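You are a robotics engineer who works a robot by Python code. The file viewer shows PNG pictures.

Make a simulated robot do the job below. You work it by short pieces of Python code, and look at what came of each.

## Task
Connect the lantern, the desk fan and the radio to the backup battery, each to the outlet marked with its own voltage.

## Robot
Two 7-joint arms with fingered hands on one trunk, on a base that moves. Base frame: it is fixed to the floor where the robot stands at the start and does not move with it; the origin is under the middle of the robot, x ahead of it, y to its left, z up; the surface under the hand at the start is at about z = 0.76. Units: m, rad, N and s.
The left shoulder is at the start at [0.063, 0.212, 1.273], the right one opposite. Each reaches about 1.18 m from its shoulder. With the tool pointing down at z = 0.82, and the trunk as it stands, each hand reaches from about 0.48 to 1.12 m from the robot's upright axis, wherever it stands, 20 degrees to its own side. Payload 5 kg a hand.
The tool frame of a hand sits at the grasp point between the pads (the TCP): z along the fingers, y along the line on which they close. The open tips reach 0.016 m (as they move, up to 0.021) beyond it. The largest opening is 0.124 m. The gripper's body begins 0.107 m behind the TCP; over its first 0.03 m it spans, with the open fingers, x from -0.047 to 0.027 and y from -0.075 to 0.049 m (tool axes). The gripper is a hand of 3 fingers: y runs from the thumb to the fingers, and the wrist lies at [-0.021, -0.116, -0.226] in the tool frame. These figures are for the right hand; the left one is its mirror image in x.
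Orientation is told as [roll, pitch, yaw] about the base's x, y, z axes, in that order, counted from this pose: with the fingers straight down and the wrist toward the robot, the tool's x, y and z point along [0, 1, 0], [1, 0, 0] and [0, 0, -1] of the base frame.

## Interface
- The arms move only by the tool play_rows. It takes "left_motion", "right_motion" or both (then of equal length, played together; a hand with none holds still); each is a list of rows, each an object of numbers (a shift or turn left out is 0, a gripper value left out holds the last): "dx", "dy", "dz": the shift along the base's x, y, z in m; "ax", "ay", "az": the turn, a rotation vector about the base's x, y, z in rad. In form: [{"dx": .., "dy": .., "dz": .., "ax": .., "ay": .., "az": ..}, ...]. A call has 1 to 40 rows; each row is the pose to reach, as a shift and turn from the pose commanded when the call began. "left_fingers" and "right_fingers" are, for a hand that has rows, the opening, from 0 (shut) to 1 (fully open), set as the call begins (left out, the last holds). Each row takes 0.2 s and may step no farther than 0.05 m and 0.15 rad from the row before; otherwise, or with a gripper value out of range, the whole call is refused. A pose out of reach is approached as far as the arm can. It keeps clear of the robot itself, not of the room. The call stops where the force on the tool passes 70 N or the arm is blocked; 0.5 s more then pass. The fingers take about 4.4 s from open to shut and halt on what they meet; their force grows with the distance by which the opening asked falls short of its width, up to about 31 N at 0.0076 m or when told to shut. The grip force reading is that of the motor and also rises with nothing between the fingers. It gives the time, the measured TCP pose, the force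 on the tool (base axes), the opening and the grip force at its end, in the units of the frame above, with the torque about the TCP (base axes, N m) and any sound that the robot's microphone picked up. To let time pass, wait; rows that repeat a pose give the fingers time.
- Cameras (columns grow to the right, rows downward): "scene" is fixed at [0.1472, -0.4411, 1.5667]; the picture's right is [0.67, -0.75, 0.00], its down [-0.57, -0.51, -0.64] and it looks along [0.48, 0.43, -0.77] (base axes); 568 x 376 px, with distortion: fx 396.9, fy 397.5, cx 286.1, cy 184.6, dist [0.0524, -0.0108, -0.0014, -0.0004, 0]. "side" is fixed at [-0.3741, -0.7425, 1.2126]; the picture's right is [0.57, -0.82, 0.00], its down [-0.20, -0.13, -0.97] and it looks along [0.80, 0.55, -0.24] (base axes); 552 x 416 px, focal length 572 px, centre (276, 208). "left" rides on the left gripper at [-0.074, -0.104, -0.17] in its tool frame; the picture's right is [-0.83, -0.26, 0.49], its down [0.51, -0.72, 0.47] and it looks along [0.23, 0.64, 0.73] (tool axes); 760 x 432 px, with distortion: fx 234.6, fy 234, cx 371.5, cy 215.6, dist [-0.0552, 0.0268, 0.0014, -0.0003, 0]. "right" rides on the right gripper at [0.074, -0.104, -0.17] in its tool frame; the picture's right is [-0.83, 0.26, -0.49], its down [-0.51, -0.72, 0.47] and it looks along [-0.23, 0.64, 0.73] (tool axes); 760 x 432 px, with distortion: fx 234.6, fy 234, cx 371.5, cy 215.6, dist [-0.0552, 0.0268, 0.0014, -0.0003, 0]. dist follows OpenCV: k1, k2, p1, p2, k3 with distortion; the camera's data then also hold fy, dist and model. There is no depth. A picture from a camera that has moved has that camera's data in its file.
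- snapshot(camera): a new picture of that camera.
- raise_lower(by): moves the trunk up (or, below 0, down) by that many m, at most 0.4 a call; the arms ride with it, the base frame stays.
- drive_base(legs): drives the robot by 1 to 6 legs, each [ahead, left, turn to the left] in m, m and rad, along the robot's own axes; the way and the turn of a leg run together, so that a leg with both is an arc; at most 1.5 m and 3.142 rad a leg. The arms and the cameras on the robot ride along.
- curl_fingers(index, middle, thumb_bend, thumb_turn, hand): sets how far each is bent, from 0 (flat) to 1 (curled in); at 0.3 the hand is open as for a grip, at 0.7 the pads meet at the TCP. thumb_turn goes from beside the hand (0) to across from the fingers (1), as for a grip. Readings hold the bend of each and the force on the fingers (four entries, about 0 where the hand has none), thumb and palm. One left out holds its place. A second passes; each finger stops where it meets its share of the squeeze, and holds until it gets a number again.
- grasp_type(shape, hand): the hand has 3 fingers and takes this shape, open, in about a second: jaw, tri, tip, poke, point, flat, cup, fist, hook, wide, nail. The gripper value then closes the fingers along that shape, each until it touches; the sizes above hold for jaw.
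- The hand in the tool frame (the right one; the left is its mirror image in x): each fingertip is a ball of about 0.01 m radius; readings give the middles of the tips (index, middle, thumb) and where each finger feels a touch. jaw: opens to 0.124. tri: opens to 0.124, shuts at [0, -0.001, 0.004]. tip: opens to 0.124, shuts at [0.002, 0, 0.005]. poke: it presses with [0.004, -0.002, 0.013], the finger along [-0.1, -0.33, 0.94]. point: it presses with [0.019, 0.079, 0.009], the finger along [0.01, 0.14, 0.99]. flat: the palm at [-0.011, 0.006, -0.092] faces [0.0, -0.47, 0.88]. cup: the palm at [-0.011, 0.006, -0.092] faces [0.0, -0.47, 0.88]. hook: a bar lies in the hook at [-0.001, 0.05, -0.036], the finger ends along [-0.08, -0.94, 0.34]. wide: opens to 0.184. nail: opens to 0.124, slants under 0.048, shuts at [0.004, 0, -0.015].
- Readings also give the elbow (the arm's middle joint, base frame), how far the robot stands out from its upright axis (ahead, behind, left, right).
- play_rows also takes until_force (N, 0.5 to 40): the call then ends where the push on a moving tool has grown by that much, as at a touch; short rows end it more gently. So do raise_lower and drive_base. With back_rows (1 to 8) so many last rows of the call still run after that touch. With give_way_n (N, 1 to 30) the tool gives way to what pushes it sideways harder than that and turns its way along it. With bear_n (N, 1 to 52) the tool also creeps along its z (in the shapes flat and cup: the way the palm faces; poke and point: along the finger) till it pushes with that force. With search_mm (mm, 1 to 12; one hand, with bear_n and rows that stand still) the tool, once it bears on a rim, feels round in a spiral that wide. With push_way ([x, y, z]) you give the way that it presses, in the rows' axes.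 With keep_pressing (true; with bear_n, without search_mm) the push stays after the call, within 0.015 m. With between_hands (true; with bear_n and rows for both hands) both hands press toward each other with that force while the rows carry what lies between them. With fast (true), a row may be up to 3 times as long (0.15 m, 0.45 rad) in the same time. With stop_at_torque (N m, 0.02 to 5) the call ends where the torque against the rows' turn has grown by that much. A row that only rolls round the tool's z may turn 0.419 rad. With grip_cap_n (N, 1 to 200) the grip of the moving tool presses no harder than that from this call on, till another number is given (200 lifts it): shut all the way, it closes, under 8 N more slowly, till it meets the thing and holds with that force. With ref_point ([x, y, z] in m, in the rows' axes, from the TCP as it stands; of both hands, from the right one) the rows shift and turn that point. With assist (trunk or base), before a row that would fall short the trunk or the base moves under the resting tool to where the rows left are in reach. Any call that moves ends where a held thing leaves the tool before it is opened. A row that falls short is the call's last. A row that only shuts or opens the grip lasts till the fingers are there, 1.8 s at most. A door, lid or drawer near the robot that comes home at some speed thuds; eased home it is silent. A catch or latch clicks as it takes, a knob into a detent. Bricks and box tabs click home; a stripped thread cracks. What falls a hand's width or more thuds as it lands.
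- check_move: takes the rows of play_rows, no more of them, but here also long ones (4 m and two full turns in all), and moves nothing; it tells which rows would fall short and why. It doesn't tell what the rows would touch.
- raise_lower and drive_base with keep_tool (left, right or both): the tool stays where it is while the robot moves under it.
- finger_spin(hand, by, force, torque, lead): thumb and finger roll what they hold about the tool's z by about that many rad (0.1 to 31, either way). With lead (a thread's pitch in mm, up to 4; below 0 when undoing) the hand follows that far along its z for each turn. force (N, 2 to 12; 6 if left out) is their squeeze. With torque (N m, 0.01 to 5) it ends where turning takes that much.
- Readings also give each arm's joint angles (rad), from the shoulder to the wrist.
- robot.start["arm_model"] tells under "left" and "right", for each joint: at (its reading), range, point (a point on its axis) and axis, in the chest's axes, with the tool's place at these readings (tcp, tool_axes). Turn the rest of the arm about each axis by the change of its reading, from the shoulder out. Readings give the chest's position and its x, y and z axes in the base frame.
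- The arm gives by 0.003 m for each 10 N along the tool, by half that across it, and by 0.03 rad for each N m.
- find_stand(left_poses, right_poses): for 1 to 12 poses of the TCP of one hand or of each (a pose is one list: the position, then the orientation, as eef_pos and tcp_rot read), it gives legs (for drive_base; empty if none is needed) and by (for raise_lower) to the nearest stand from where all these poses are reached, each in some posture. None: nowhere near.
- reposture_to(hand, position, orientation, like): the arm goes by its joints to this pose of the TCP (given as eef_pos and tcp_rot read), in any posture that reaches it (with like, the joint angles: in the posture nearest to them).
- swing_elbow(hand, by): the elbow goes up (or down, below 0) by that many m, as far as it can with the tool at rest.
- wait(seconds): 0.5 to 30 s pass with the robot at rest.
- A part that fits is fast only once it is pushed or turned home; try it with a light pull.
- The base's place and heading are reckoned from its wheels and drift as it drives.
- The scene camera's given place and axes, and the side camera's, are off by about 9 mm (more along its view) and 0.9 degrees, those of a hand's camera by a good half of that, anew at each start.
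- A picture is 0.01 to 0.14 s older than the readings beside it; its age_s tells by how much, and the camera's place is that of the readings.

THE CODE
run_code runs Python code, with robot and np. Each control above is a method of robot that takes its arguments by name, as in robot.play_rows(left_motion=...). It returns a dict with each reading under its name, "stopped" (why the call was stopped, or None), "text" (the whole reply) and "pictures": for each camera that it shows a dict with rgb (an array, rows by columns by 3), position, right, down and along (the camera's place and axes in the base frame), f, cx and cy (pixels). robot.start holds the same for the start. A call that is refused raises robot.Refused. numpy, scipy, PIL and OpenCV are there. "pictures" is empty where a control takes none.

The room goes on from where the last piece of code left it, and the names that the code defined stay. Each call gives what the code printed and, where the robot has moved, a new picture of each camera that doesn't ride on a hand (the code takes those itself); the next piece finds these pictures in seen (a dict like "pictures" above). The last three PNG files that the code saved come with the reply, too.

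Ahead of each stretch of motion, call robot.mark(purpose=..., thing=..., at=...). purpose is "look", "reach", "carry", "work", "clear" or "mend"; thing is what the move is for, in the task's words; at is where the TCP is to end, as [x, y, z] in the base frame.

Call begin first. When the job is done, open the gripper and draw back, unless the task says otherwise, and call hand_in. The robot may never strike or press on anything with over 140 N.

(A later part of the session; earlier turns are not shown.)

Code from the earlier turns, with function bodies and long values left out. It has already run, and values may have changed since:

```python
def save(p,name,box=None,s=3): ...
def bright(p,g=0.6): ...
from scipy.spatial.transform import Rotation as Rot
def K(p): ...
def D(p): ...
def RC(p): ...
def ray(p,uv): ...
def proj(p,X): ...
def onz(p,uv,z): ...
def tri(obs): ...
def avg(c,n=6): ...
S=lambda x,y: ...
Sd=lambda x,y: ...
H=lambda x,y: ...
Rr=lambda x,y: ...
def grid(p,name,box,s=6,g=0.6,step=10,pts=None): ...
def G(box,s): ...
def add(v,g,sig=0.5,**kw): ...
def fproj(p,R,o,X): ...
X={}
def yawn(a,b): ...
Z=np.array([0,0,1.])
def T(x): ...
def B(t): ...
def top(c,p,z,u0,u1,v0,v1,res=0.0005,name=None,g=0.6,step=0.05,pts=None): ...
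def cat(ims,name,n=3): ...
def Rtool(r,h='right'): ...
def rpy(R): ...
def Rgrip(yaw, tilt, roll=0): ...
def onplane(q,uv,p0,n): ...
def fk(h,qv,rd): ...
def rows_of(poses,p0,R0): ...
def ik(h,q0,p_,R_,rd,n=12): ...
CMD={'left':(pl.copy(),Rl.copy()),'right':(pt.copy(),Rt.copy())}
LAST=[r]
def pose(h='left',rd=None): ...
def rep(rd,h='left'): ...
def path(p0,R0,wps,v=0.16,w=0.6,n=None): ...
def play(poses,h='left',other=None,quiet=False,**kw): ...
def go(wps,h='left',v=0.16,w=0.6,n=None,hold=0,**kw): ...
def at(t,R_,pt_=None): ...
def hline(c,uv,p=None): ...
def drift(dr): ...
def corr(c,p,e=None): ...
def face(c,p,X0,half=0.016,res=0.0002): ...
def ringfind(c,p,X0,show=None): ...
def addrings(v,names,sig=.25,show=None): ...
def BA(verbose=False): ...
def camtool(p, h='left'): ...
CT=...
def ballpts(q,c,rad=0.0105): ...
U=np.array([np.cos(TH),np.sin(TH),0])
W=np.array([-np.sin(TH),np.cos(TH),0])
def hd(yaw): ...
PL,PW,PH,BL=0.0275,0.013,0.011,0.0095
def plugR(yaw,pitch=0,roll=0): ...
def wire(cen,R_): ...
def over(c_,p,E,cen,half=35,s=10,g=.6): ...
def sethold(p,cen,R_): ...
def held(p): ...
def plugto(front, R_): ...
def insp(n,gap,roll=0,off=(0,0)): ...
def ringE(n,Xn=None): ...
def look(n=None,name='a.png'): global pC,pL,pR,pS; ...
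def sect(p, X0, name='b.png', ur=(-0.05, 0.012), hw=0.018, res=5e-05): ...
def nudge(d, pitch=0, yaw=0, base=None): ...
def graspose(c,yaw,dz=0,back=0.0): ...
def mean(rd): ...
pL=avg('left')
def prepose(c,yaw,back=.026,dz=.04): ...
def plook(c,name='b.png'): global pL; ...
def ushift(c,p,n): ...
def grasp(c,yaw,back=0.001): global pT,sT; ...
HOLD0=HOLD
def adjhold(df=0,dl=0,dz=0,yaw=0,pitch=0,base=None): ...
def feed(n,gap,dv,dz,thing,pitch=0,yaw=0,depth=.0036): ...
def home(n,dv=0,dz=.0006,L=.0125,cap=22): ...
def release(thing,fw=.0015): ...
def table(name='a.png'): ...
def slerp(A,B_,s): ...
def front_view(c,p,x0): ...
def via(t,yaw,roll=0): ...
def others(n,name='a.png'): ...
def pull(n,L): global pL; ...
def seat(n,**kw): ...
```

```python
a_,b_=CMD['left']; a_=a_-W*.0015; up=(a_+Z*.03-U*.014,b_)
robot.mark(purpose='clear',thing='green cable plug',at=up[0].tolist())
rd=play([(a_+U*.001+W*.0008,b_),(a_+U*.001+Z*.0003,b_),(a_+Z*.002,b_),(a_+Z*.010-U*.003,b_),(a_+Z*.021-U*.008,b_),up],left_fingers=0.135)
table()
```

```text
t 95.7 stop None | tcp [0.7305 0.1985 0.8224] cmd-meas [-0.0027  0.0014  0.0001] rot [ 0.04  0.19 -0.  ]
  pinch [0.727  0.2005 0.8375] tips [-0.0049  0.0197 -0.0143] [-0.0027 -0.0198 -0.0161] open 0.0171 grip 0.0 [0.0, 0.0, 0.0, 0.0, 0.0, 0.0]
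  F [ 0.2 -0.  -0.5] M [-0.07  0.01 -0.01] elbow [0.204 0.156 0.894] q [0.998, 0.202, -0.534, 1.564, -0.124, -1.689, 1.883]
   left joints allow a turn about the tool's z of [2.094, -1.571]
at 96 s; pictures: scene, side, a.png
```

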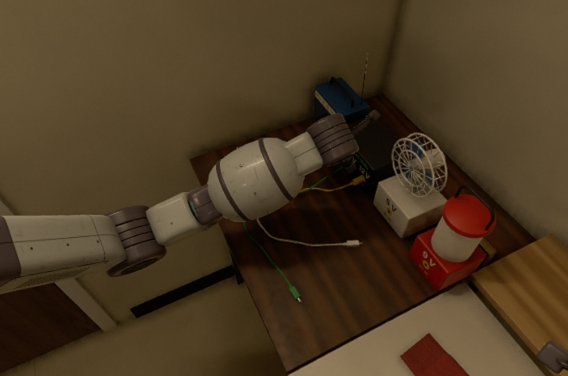

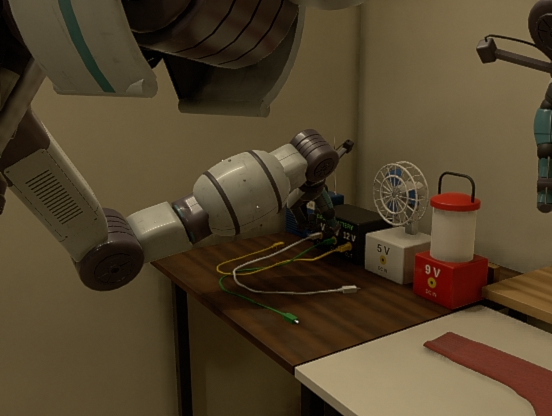

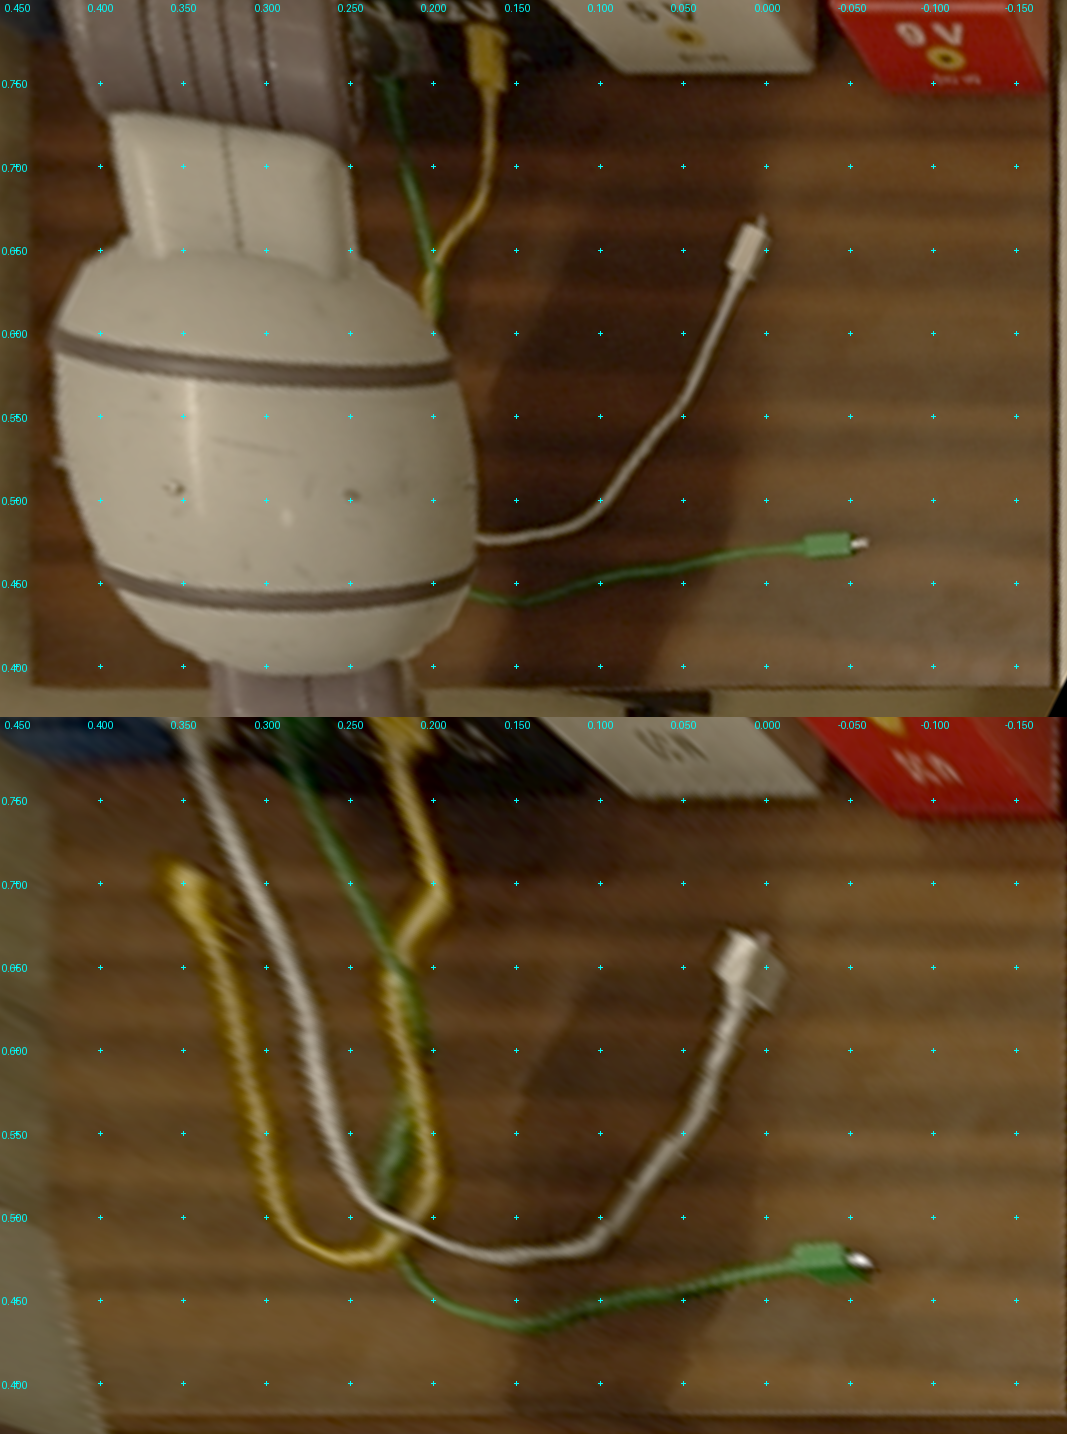

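```python
def jac(qv,rd):
    a,b,_=fk('left',qv,rd); J=[]
    for i in range(7):
        x=np.array(qv,float); x[i]+=1e-5; a2,b2,_=fk('left',x,rd); J.append(np.r_[a2-a,Rot.from_matrix(b2@b.T).as_rotvec()]/1e-5)
    return a,b,np.array(J).T
def track(q0,p_,R_,w,rd,n=12):
    qv=np.array(q0,float); pa,Ra,_=fk('left',qv,rd); Wi=np.diag(1/np.array(w,float))
    for s in list(np.linspace(0,1,n+1)[1:])+[1]:
        a,b,J=jac(qv,rd); e=np.r_[pa+(p_-pa)*s-a,Rot.from_matrix(slerp(Ra,R_,s)@b.T).as_rotvec()]
        qv=qv+Wi@J.T@np.linalg.solve(J@Wi@J.T,e)
    return qv
qa=[0.993,0.22,-0.522,1.518,-0.274,-1.644,1.864]; qb=[0.819,0.618,-0.778,2.014,0.555,-1.052,0.951]
yw=-86; c=T(X['g2t'])-hd(yw)*.0233; tg=prepose(c,yw); print(c); worst=0
for w in ([1]*7,[5,5,5,5,1,1,1],[20,5,20,5,1,1,1],[1,1,10,1,1,1,1]):
    e1=T(fk('left',track(qa,*fk('left',qb,rd)[:2],w,rd),rd)[2][3]); e2=T(fk('left',track(qb,*tg,w,rd),rd)[2][3]); print(w,'g1 (true .28)',e1,'g2',e2); worst=max(worst,e2[1])
if worst<.35:
    robot.mark(purpose='reach',thing='other green cable plug',at=graspose(c,yw)[0].tolist())
    a_,b_=CMD['left']; mid=((a_+tg[0])/2+Z*.02,slerp(b_,tg[1],.5))
    rd=go([mid,tg],v=.18,w=.65,left_fingers=0.19)
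    plook(c)
```

```text
[ 0.4733 -0.0353  0.7661]
[1, 1, 1, 1, 1, 1, 1] g1 (true .28) [0.0403 0.2817 0.9103] g2 [-0.0473  0.3015  0.9226]
[5, 5, 5, 5, 1, 1, 1] g1 (true .28) [0.0273 0.2223 0.8652] g2 [-0.0443  0.3084  0.9291]
[20, 5, 20, 5, 1, 1, 1] g1 (true .28) [0.0294 0.2359 0.8741] g2 [-0.0387  0.32    0.9406]
[1, 1, 10, 1, 1, 1, 1] g1 (true .28) [0.0269 0.2194 0.8634] g2 [-0.045   0.3068  0.9276]
t 99.3 stop None | tcp [ 0.4744 -0.0096  0.7954] cmd-meas [-0.0014  0.0006  0.0001] rot [ 0.03 -0.17  0.06]
  pinch [ 0.4734 -0.0065  0.8099] tips [-0.005   0.0224 -0.0131] [-0.0023 -0.0229 -0.0158] open 0.0214 grip 0.0 [0.0, 0.1, 0.0, 0.0, 0.0, 0.0]
  F [-0.1 -0.4  0.5] M [ 0.02 -0.05 -0.02] elbow [-0.043  0.306  0.929] q [0.663, 0.764, -0.766, 2.224, 0.499, -1.016, 1.021]
   left joints allow a turn about the tool's z of [0.698, -1.222]
at 99 s; pictures: scene, side, a.png, b.png
```

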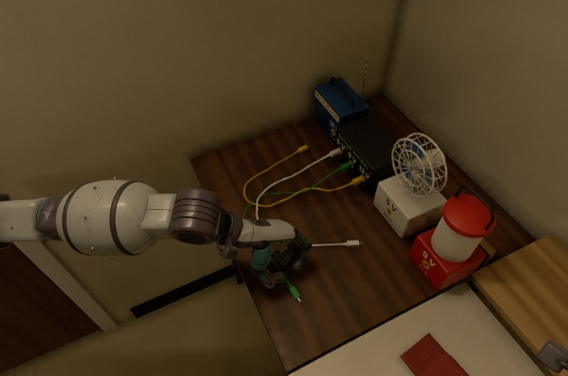

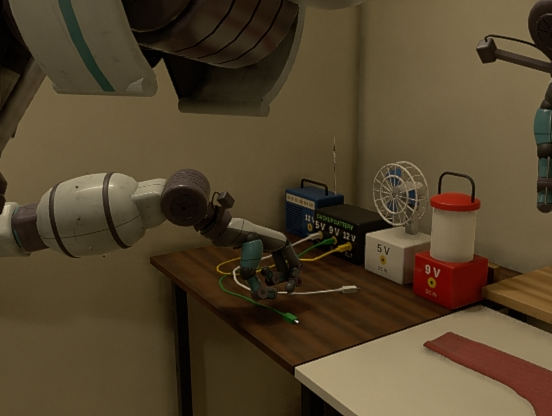

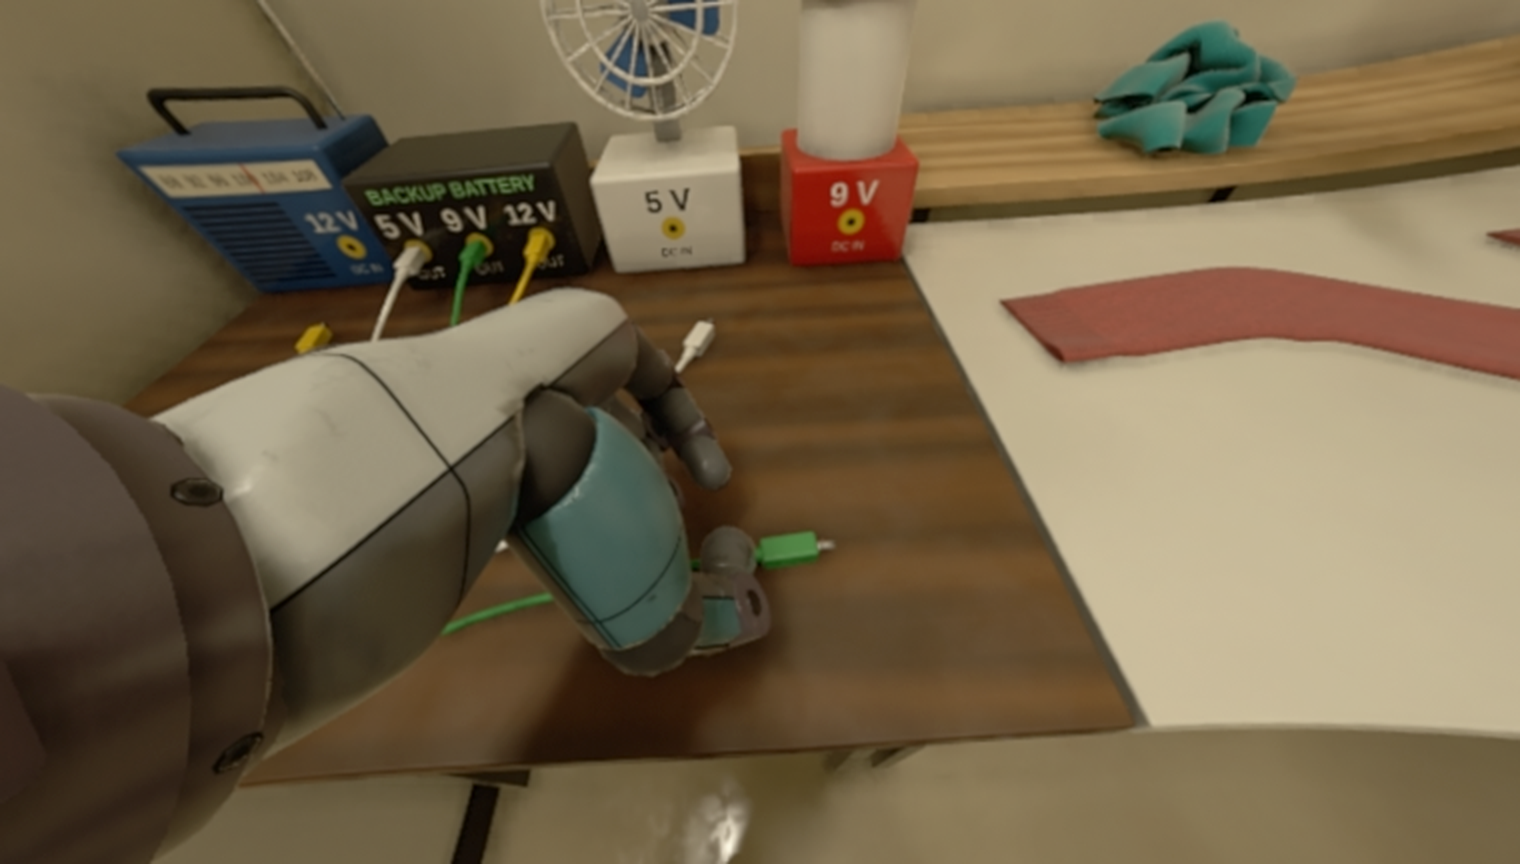

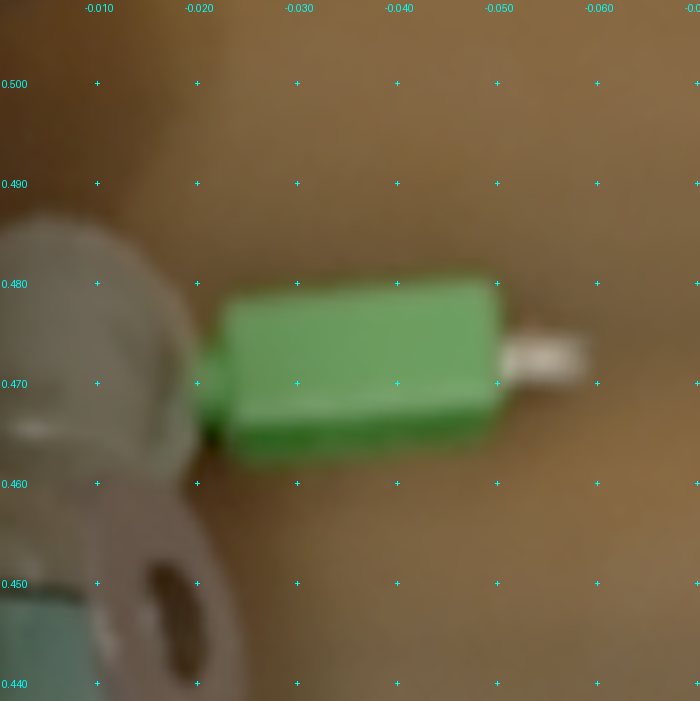

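```python
HOLD=HOLD0
grasp([.4732,-.0362],-85.5,back=.001)
a_,b_=CMD['left']
for roll in (0,-9):
    wp=[via([.485,-.036,.808],-80),via([.56,-.055,.815],-58,roll*.3),via([.64,-.088,.813],-28,roll*.7),via([.695,-.114,.806],-4,roll),insp('lan',BL+.005,roll),insp('lan',-.008,roll)]
    print(robot.check_move(left_motion=rows_of(wp,a_,b_))['text'])
    qv=LAST[0]['left_joint angles']
    for x in wp+[graspose([.648,.012],-25),insp('fan',0,-15),graspose([.686,.337],-5),insp('radio',0,-10)]:
        qv=track(qv,*x,[1]*7,LAST[0],6); print(qv.round(2),T(fk('left',qv,LAST[0])[2][3]).round(2),'cam',T(x[0]+x[1]@CT['left'][0]).round(3))
```

```text
t 102.3 stop stopped in row 11 (left hand): the force on the tool changed by as much as was asked; the commanded pose now lies on the row's line, as far along as the tool got | tcp [ 0.4745 -0.0359  0.7552] cmd-meas [ 0.0001  0.0009 -0.0027] rot [ 0.15 -0.2   0.1 ]
  pinch [ 0.4735 -0.0327  0.7697] tips [-0.005   0.0224 -0.0131] [-0.0023 -0.0229 -0.0158] open 0.0217 grip 0.1 [0.0, 0.1, 0.0, 0.1, 1.1, 0.0]
  F [ 0.3 -0.2  0.3] M [0.02 0.02 0.  ] elbow [-0.047  0.276  0.902] q [0.618, 0.698, -0.798, 2.173, 0.403, -0.991, 1.026]
   left_touch [None, None, [0.0019, -0.0143, -0.0065]]
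   left joints allow a turn about the tool's z of [0.698, -1.222]
   stopped in row 11 (left hand) the force on the tool changed by as much as was asked; the commanded pose now lies on the row's line, as far along as the tool got
t 104.6 stop None | tcp [ 0.4755 -0.0347  0.7546] cmd-meas [-0.0009 -0.0011  0.0006] rot [-0.01  0.06  0.  ]
  pinch [ 0.4732 -0.0319  0.7709] tips [-0.0061  0.0122 -0.0149] [-0.0029 -0.0153 -0.0171] open 0.0081 grip 15.7 [12.6, 0.0, 0.0, 0.1, 13.4, 0.0]
  F [-0.  -0.8  2.6] M [0.03 0.03 0.  ] elbow [-0.047  0.276  0.902] q [0.616, 0.696, -0.796, 2.171, 0.401, -0.99, 1.025]
   left_mean force [-0.18, -0.15, 3.86]
   left_touch [[-0.0026, 0.0043, -0.0108], None, [-0.0029, -0.0094, -0.0115]]
   right_mean force [0.14, -0.03, 0.12]
   left joints allow a turn about the tool's z of [0.698, -1.222]
model centre [ 0.4729 -0.034   0.7664] ypr [-85.6   0.1  -0. ]
every row is in reach
left fingertips at the last pose, as now bent (base frame): [[0.642, -0.379, 0.805], [0.597, -0.384, 0.847], [0.632, -0.406, 0.806]]
[ 0.63  0.65 -0.76  2.24  0.35 -1.13  1.12] [-0.03  0.26  0.89] cam [ 0.386 -0.06   0.982]
[ 0.66  0.37 -0.76  2.14 -0.01 -1.4   1.37] [0.03 0.16 0.84] cam [ 0.477 -0.114  0.989]
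[ 0.71  0.04 -0.8   1.88 -0.45 -1.67  1.68] [0.13 0.03 0.82] cam [ 0.598 -0.181  0.987]
[ 0.79 -0.21 -0.77  1.55 -0.69 -1.83  1.98] [ 0.2  -0.07  0.85] cam [ 0.694 -0.216  0.98 ]
[ 0.84 -0.27 -0.74  1.44 -0.71 -1.83  2.05] [ 0.22 -0.08  0.87] cam [ 0.724 -0.219  0.975]
[ 0.88 -0.29 -0.73  1.36 -0.7  -1.81  2.07] [ 0.24 -0.09  0.88] cam [ 0.747 -0.219  0.975]
[ 0.69  0.14 -0.69  1.83 -0.39 -1.54  1.7 ] [0.1  0.07 0.82] cam [ 0.61  -0.084  0.94 ]
[ 0.89 -0.12 -0.47  1.51 -0.38 -1.73  1.92] [ 0.23 -0.    0.87] cam [ 0.751 -0.021  0.995]
[ 0.86  0.27 -0.35  1.5  -0.26 -1.4   1.7 ] [0.14 0.17 0.87] cam [0.683 0.234 0.94 ]
[ 1.06  0.15 -0.3   1.27 -0.19 -1.47  1.72] [0.24 0.15 0.91] cam [0.77  0.257 0.99 ]
every row is in reach
left fingertips at the last pose, as now bent (base frame): [[0.642, -0.378, 0.802], [0.599, -0.378, 0.847], [0.632, -0.405, 0.808]]
[ 0.63  0.65 -0.76  2.24  0.35 -1.13  1.12] [-0.03  0.26  0.89] cam [ 0.386 -0.06   0.982]
[ 0.68  0.37 -0.76  2.14  0.04 -1.43  1.37] [0.04 0.17 0.84] cam [ 0.484 -0.11   0.993]
[ 0.74  0.04 -0.77  1.89 -0.32 -1.71  1.7 ] [0.14 0.04 0.82] cam [ 0.607 -0.163  0.997]
[ 0.8  -0.19 -0.72  1.6  -0.53 -1.84  2.01] [ 0.2  -0.05  0.85] cam [ 0.696 -0.187  0.993]
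[ 0.84 -0.24 -0.7   1.49 -0.55 -1.84  2.08] [ 0.22 -0.07  0.86] cam [ 0.724 -0.191  0.989]
[ 0.88 -0.26 -0.69  1.42 -0.54 -1.81  2.09] [ 0.24 -0.07  0.88] cam [ 0.747 -0.191  0.989]
[ 0.72  0.17 -0.73  1.83 -0.36 -1.56  1.74] [0.1  0.09 0.83] cam [ 0.61  -0.084  0.94 ]
[ 0.91 -0.09 -0.51  1.51 -0.34 -1.74  1.96] [0.23 0.01 0.87] cam [ 0.751 -0.021  0.995]
[ 0.88  0.3  -0.4   1.5  -0.23 -1.41  1.74] [0.14 0.18 0.87] cam [0.683 0.234 0.94 ]
[ 1.07  0.18 -0.34  1.27 -0.15 -1.48  1.76] [0.23 0.16 0.92] cam [0.77  0.257 0.99 ]
at 105 s; pictures: scene, side, a.png
```

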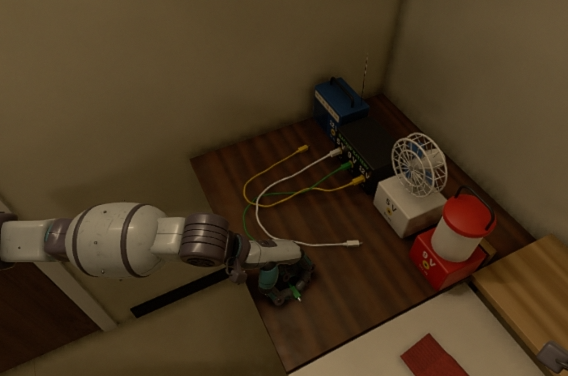

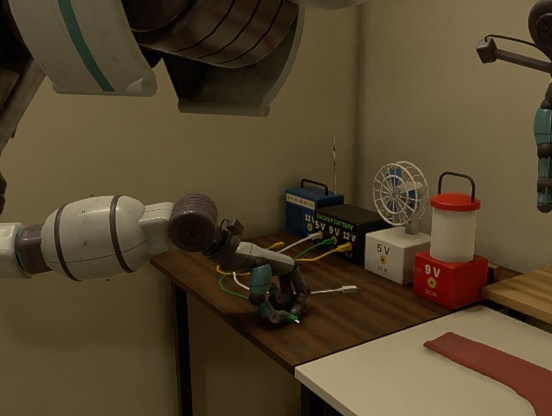

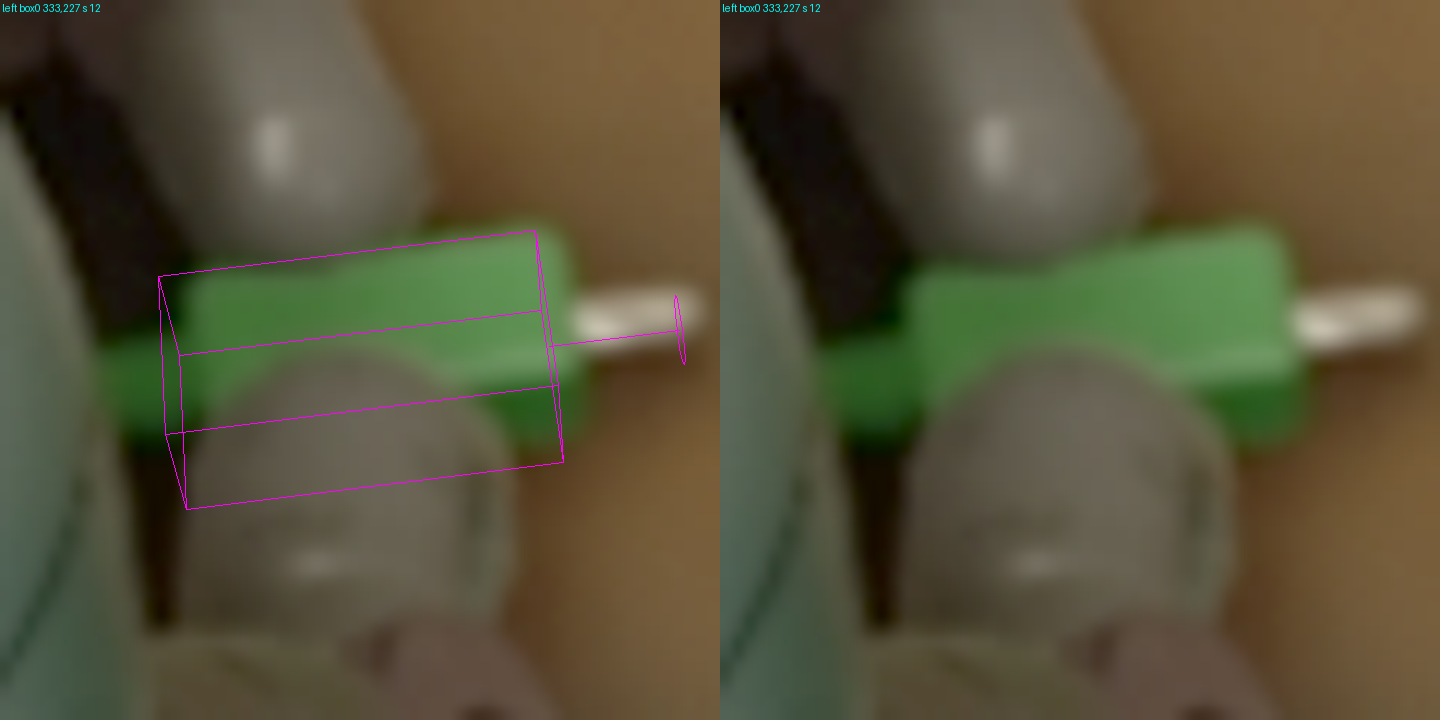

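```python
HOLD=adjhold(.0016,.0003,-.0003,base=HOLD0)
a_,b_=CMD['left']; tg=insp('lan',BL+.0055,off=(0,.0016))
robot.mark(purpose='carry',thing='green cable plug to the lantern',at=insp('lan',0)[0].tolist())
up=[(a_+Z*h,b_) for h in (.003,.009,.017)]
wp=[via([.485,-.036,.806],-80),via([.56,-.055,.813],-58),via([.64,-.088,.811],-28),via([.692,-.114,.805],-4),tg]
rd=play(up+path(*up[-1],wp,v=.11,w=.55))
look('lan'); e=sect(pL,X['lan']); others('lan','c.png')
```

```text
t 109.5 stop None | tcp [ 0.7161 -0.1162  0.7906] cmd-meas [0.0003 0.0005 0.0015] rot [-0.33 -0.09  0.15]
  pinch [ 0.7131 -0.1175  0.8069] tips [-0.0063  0.0137 -0.0149] [-0.0029 -0.0153 -0.0171] open 0.0081 grip 7.0 [5.8, 0.1, 0.1, 0.0, 5.9, 0.0]
  F [ 0.5  0.8 -0.2] M [ 0.02  0.01 -0.01] elbow [ 0.258 -0.004  0.891] q [0.988, -0.129, -0.965, 1.442, -0.421, -1.953, 2.246]
   left_touch [[-0.0043, 0.0047, -0.0143], None, [-0.0044, -0.0068, -0.0168]]
   left joints allow a turn about the tool's z of [3.316, -0.524]
plug front [ 0.7297 -0.1188  0.8022] tip [ 0.7392 -0.1188  0.8022] ypr [ 0.1 -0.1  0.4] socket [ 0.7459 -0.1177  0.8013]
up in picture = [-0.      0.8532  0.5216]
ring profile [(18, 20), (17, 21), (16, 20), (15, 17), (14, 17), (13, 16), (12, 14), (11, 15), (10, 16), (9, 17), (8, 18), (7, 19), (6, 19), (5, 20), (4, 19), (3, 17), (2, 15), (1, 13), (0, 13), (-1, 15), (-2, 20), (-3, 23), (-4, 24), (-5, 24), (-6, 22), (-7, 21), (-8, 20), (-9, 19), (-10, 17), (-11, 17), (-12, 17), (-13, 17), (-14, 16), (-15, 16), (-16, 15), (-17, 15)]
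at 109 s; pictures: scene, side, a.png, b.png, c.png
```

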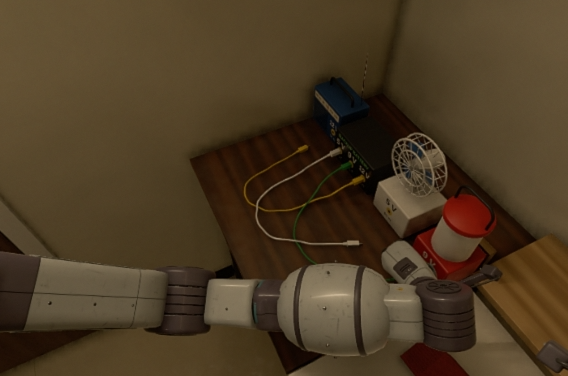

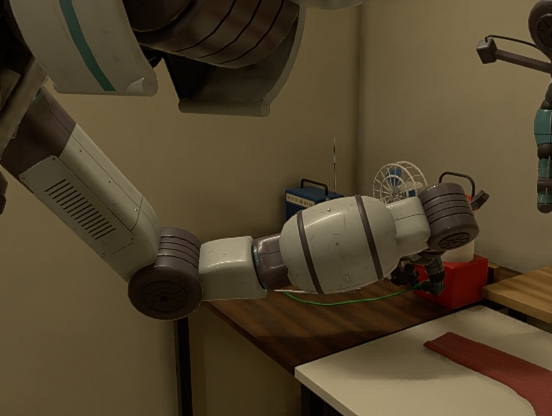

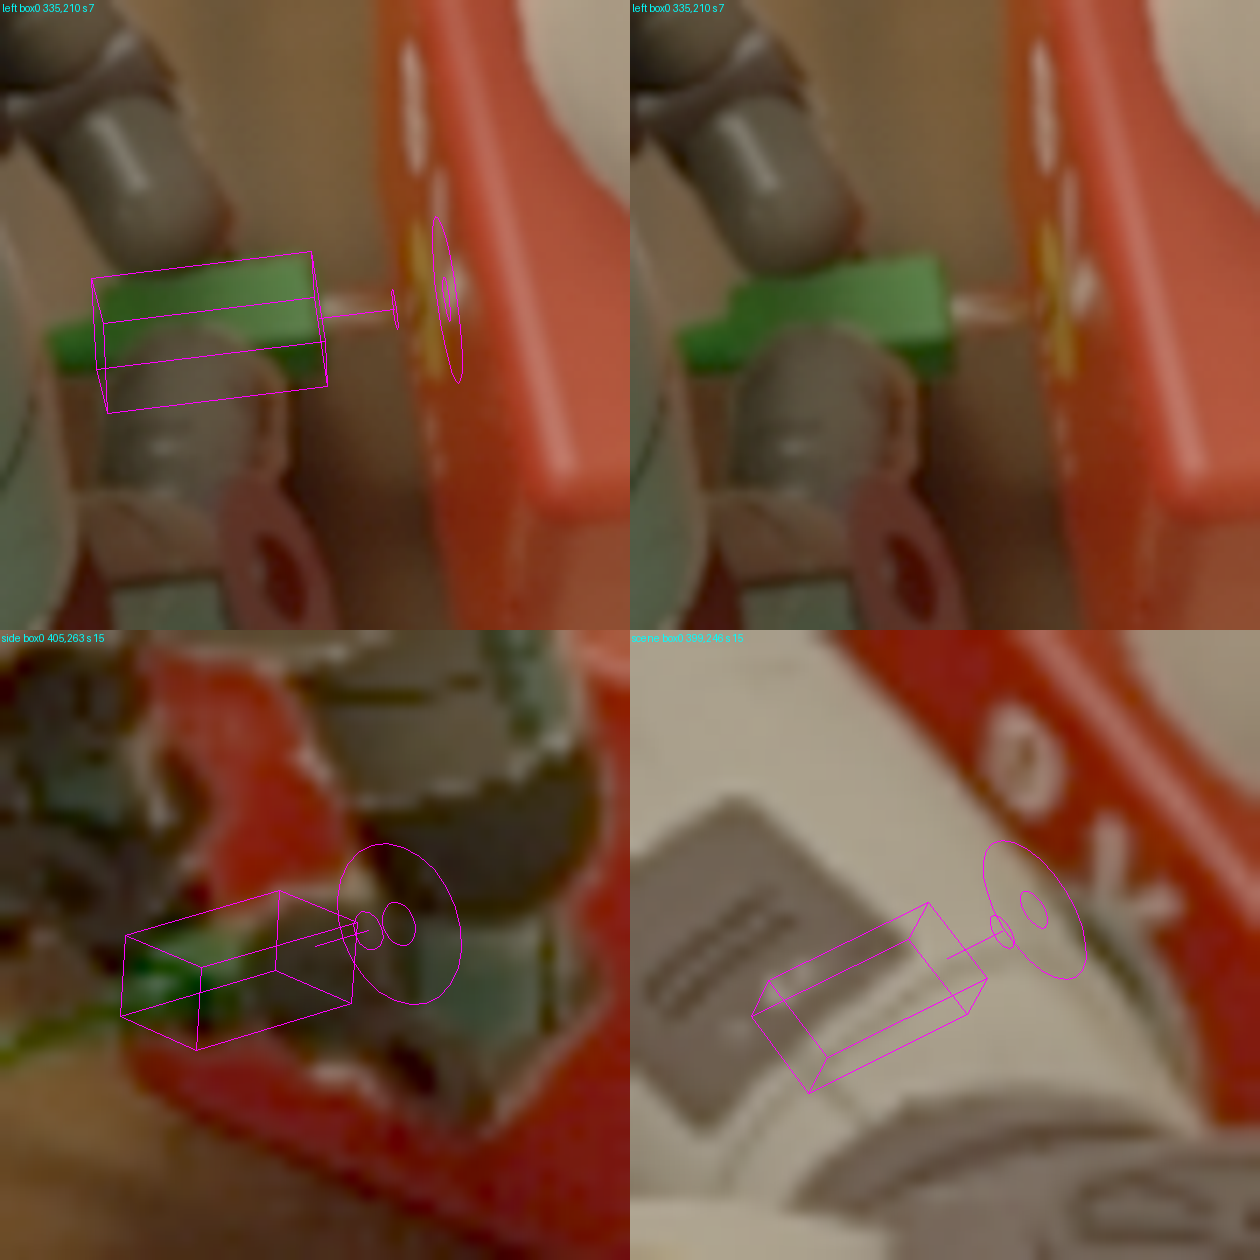

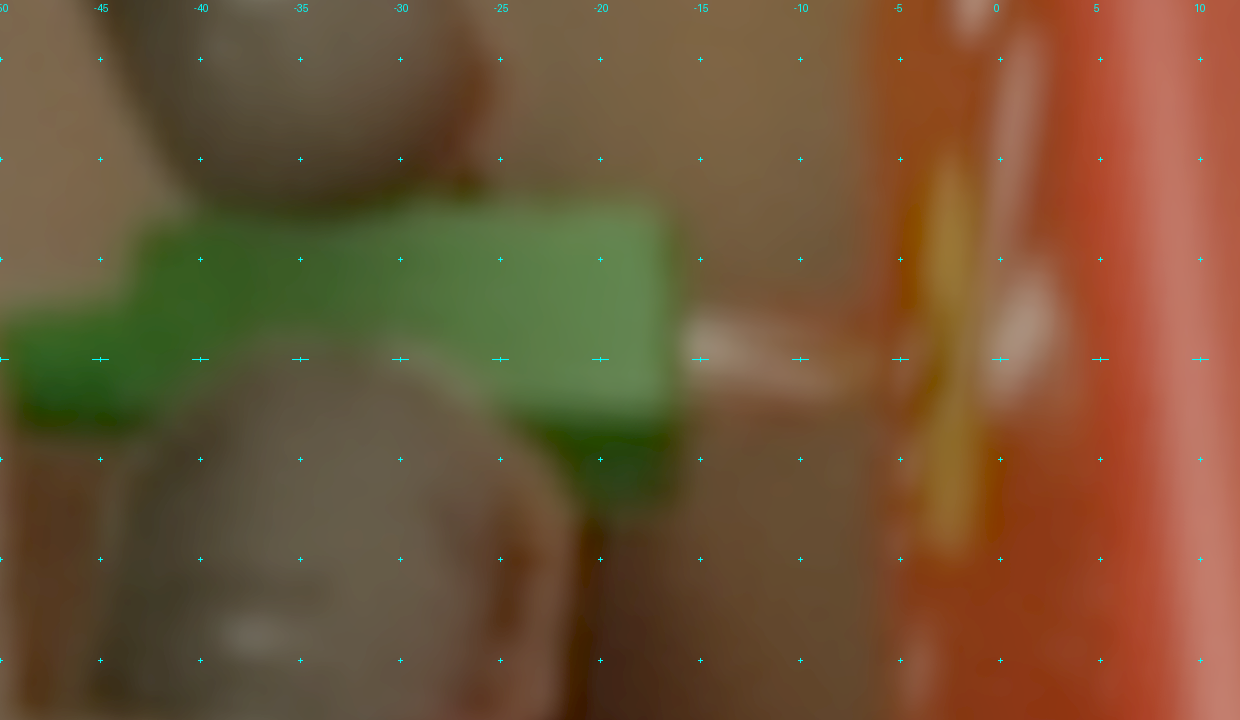

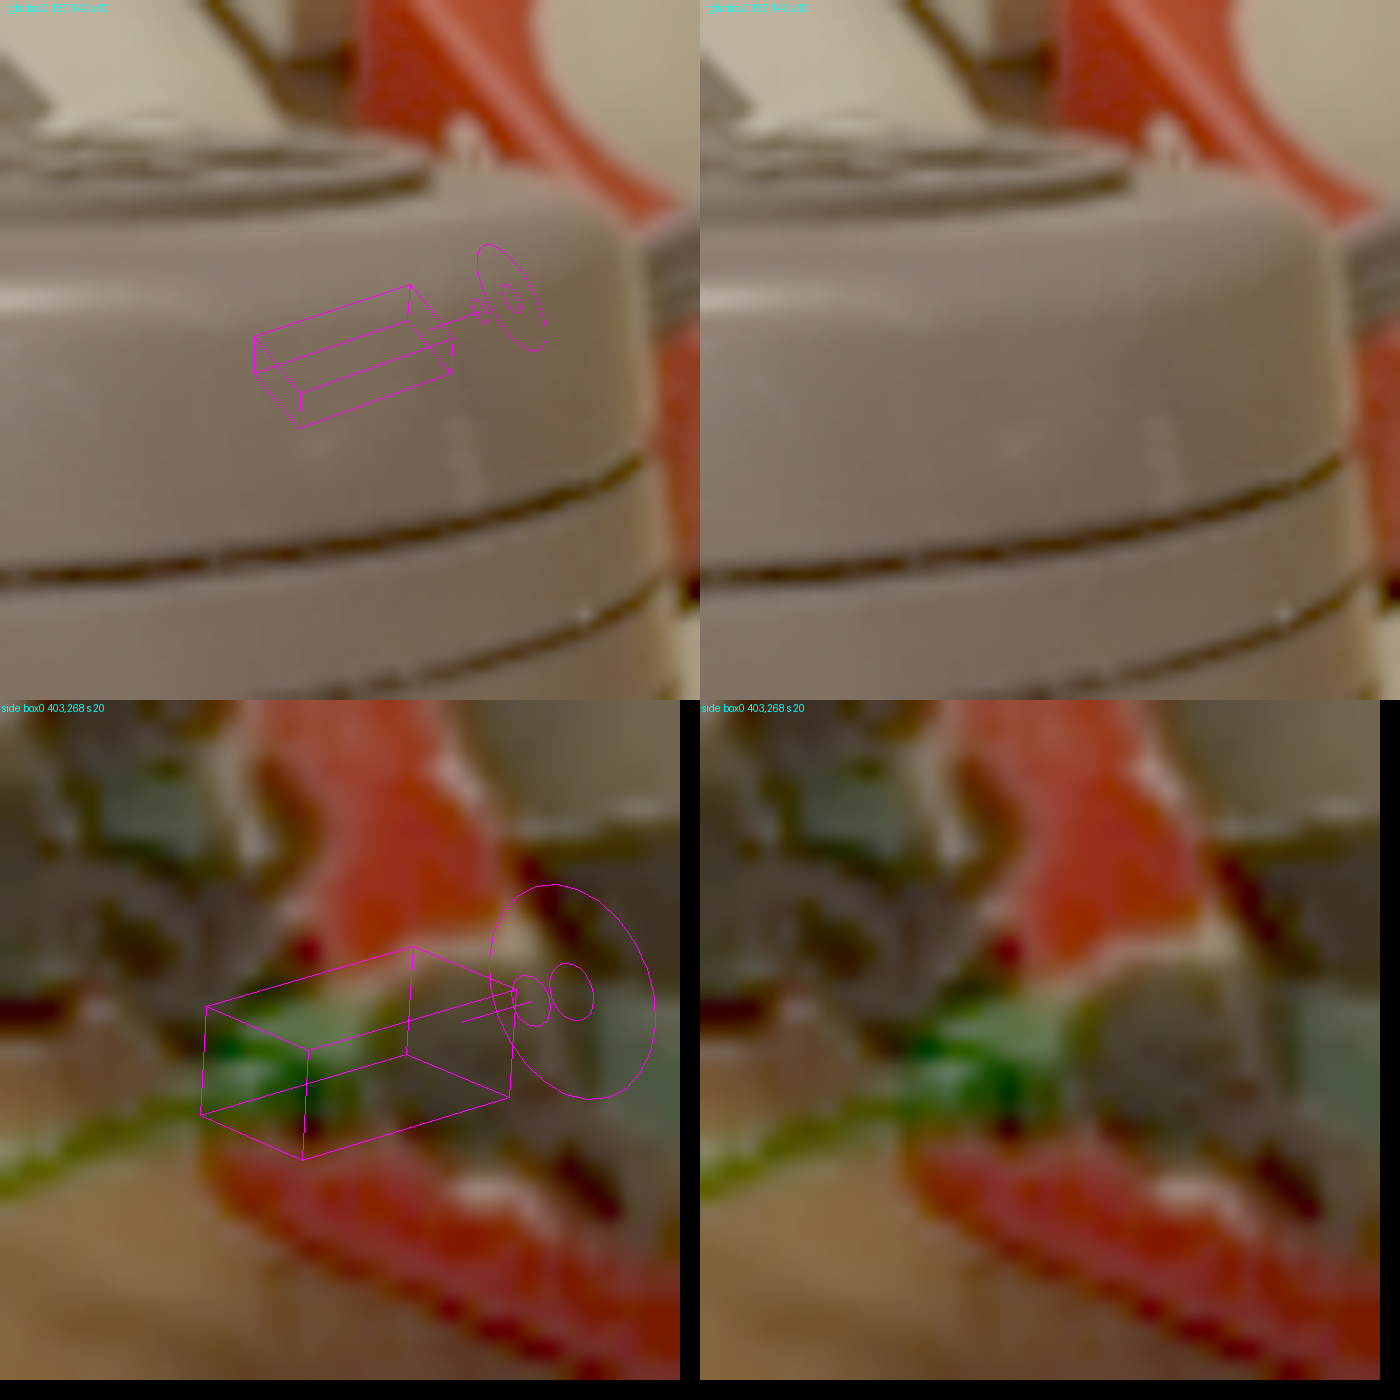

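```python
rd=feed('lan',.0043,.0002,-.0002,'green plug into the lantern')
```

```text
t 111.3 stop None | tcp [ 0.7227 -0.1157  0.7909] cmd-meas [0.0015 0.0003 0.001 ] rot [-0.4  -0.05  0.21]
  pinch [ 0.7199 -0.1174  0.8068] tips [-0.0062  0.0129 -0.0139] [-0.0029 -0.0153 -0.0171] open 0.0075 grip 15.3 [11.3, 0.0, 0.0, 0.0, 12.3, 0.0]
  F [-3.6 -1.  -0.2] M [ 0.02 -0.07 -0.07] elbow [0.287 0.029 0.915] q [1.101, -0.075, -1.1, 1.419, -0.225, -1.983, 2.379]
   left_mean force [-3.53, 0.7, -0.11]
   left_touch [[-0.0035, 0.0061, -0.0119], None, [-0.0057, -0.0077, -0.0121]]
   right_mean force [0.27, -0.19, 0.38]
   left joints allow a turn about the tool's z of [6.283, -0.698]
mean [-3.5286 -0.7072 -0.11  ]
plug front [ 0.7379 -0.1183  0.8038] tip [ 0.7474 -0.1183  0.8038] ypr [ 0.  -0.2  0.4] socket [ 0.7459 -0.1177  0.8013]
up in picture = [-0.      0.8563  0.5165]
ring profile [(18, 24), (17, 25), (16, 26), (15, 24), (14, 23), (13, 23), (12, 22), (11, 23), (10, 25), (9, 26), (8, 28), (7, 29), (6, 29), (5, 26), (4, 21), (3, 16), (2, 13), (1, 14), (0, 18), (-1, 21), (-2, 25), (-3, 27), (-4, 26), (-5, 25), (-6, 22), (-7, 19), (-8, 17), (-9, 15), (-10, 12), (-11, 12), (-12, 11), (-13, 13), (-14, 13), (-15, 13), (-16, 11), (-17, 11)]
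at 111 s; pictures: scene, side, a.png, b.png
```

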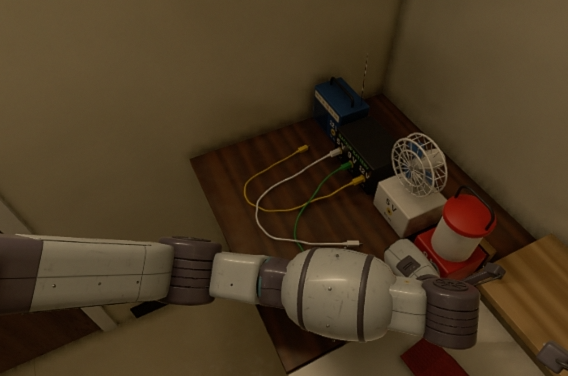

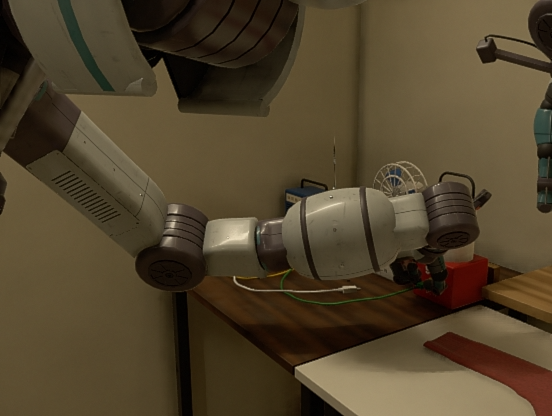

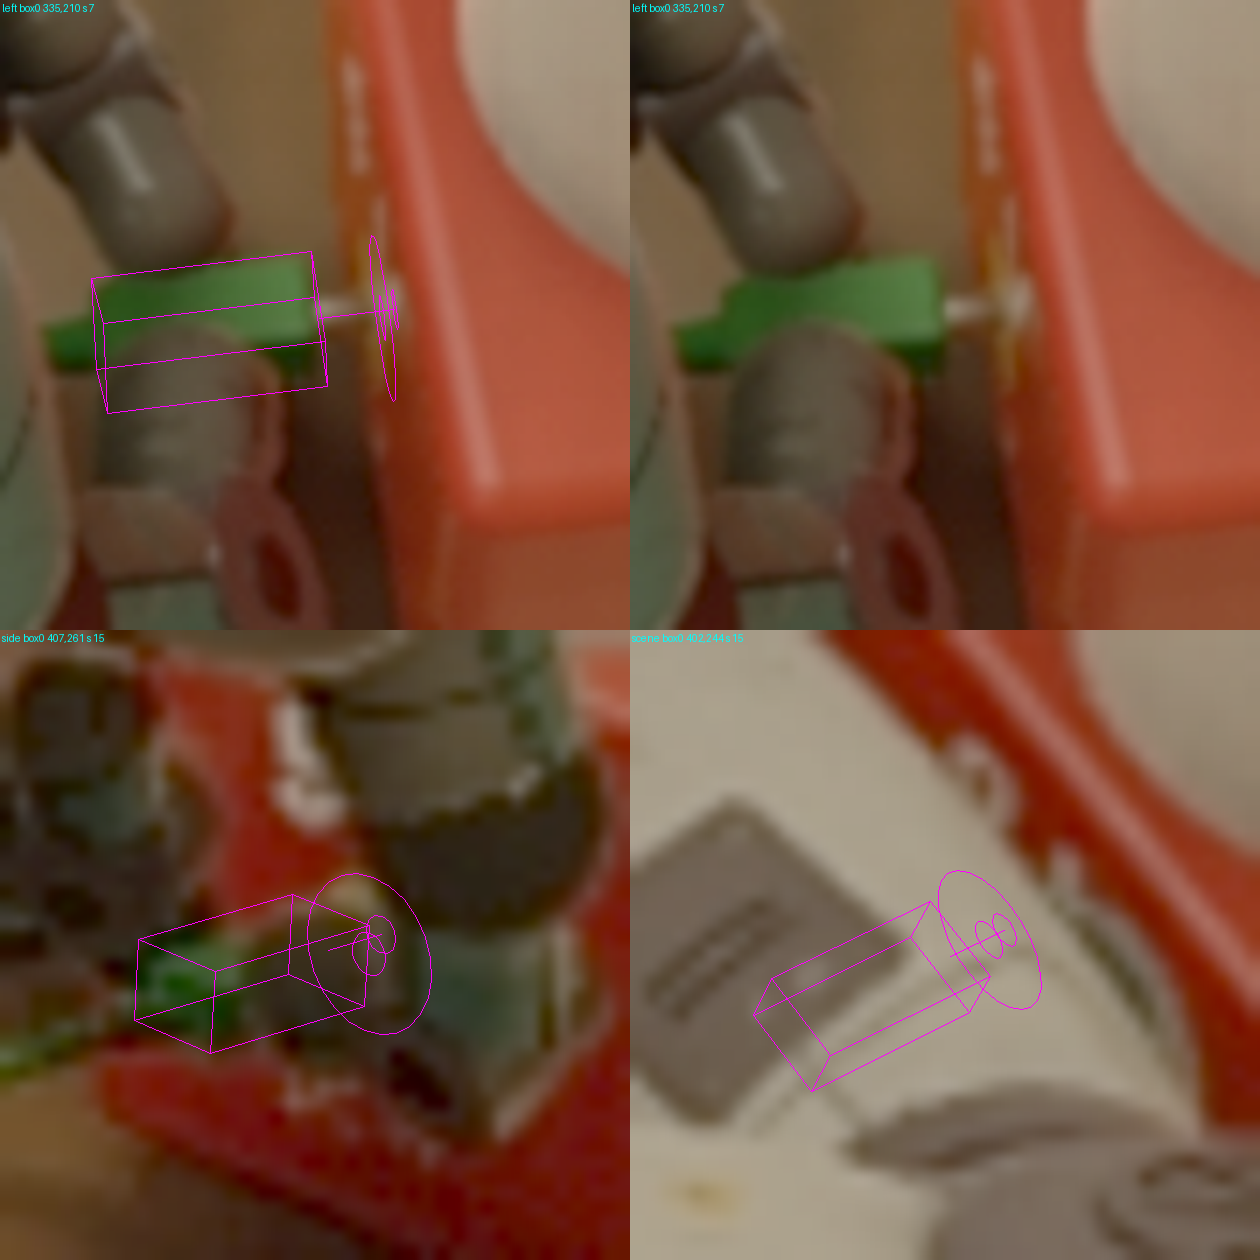

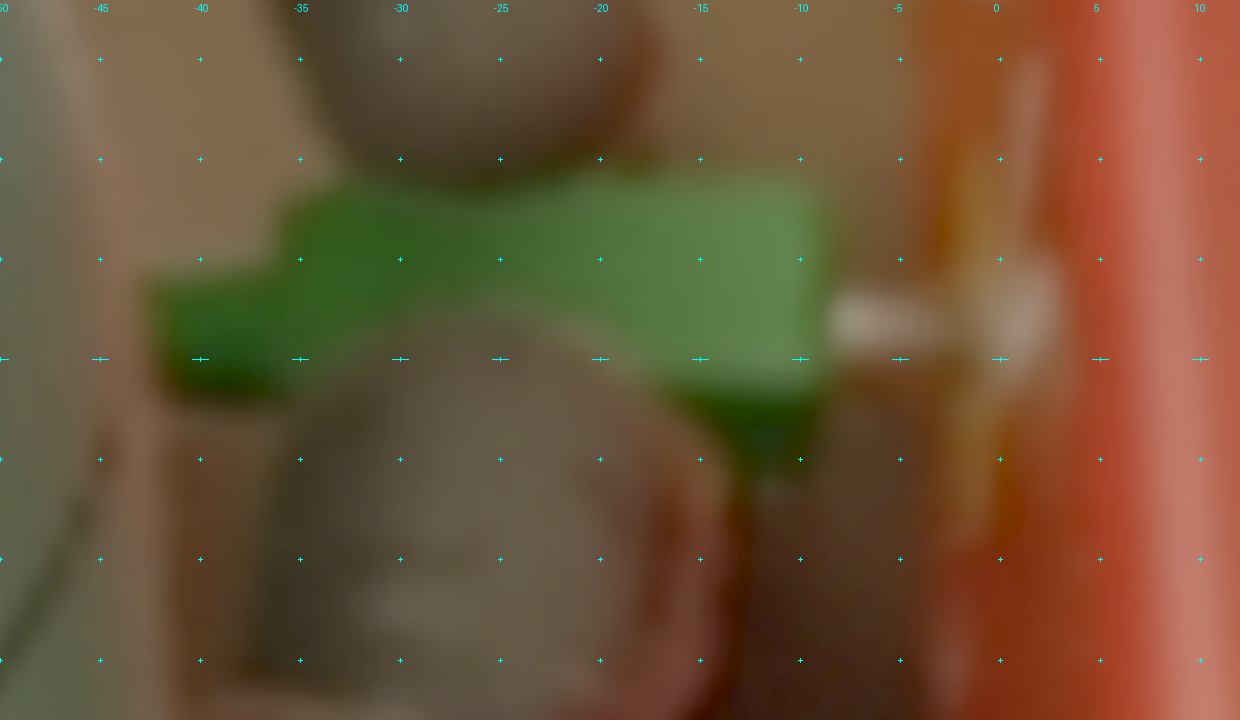

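```python
rd=seat('lan',dv=-.0005,dz=.0003,L=.013,cap=21)
```

```text
t 113.2 stop None | tcp [ 0.7345 -0.1166  0.7923] cmd-meas [ 0.0028  0.0007 -0.0001] rot [-0.41  0.07  0.21]
  pinch [ 0.7317 -0.1182  0.8078] tips [-0.0068  0.0129 -0.014 ] [-0.0021 -0.015  -0.0163] open 0.007 grip 21.2 [18.4, 0.0, 0.0, 0.0, 18.5, 0.1]
  F [-4.7  0.   0.2] M [ 0.02 -0.12  0.01] elbow [0.322 0.061 0.958] q [1.241, -0.04, -1.258, 1.381, 0.003, -1.979, 2.532]
   left_touch [[-0.0029, 0.0058, -0.0099], None, [-0.0033, -0.0068, -0.0116]]
   left joints allow a turn about the tool's z of [6.283, -0.349]
up in picture = [-0.      0.8518  0.5239]
ring profile [(18, 24), (17, 24), (16, 24), (15, 24), (14, 23), (13, 23), (12, 22), (11, 21), (10, 21), (9, 22), (8, 25), (7, 17), (6, 12), (5, 8), (4, 6), (3, 7), (2, 7), (1, 6), (0, 6), (-1, 7), (-2, 9), (-3, 12), (-4, 9), (-5, 9), (-6, 8), (-7, 9), (-8, 10), (-9, 6), (-10, 4), (-11, 3), (-12, 3), (-13, 3), (-14, 3), (-15, 3), (-16, 3), (-17, 3)]
at 113 s; pictures: scene, side, a.png
```

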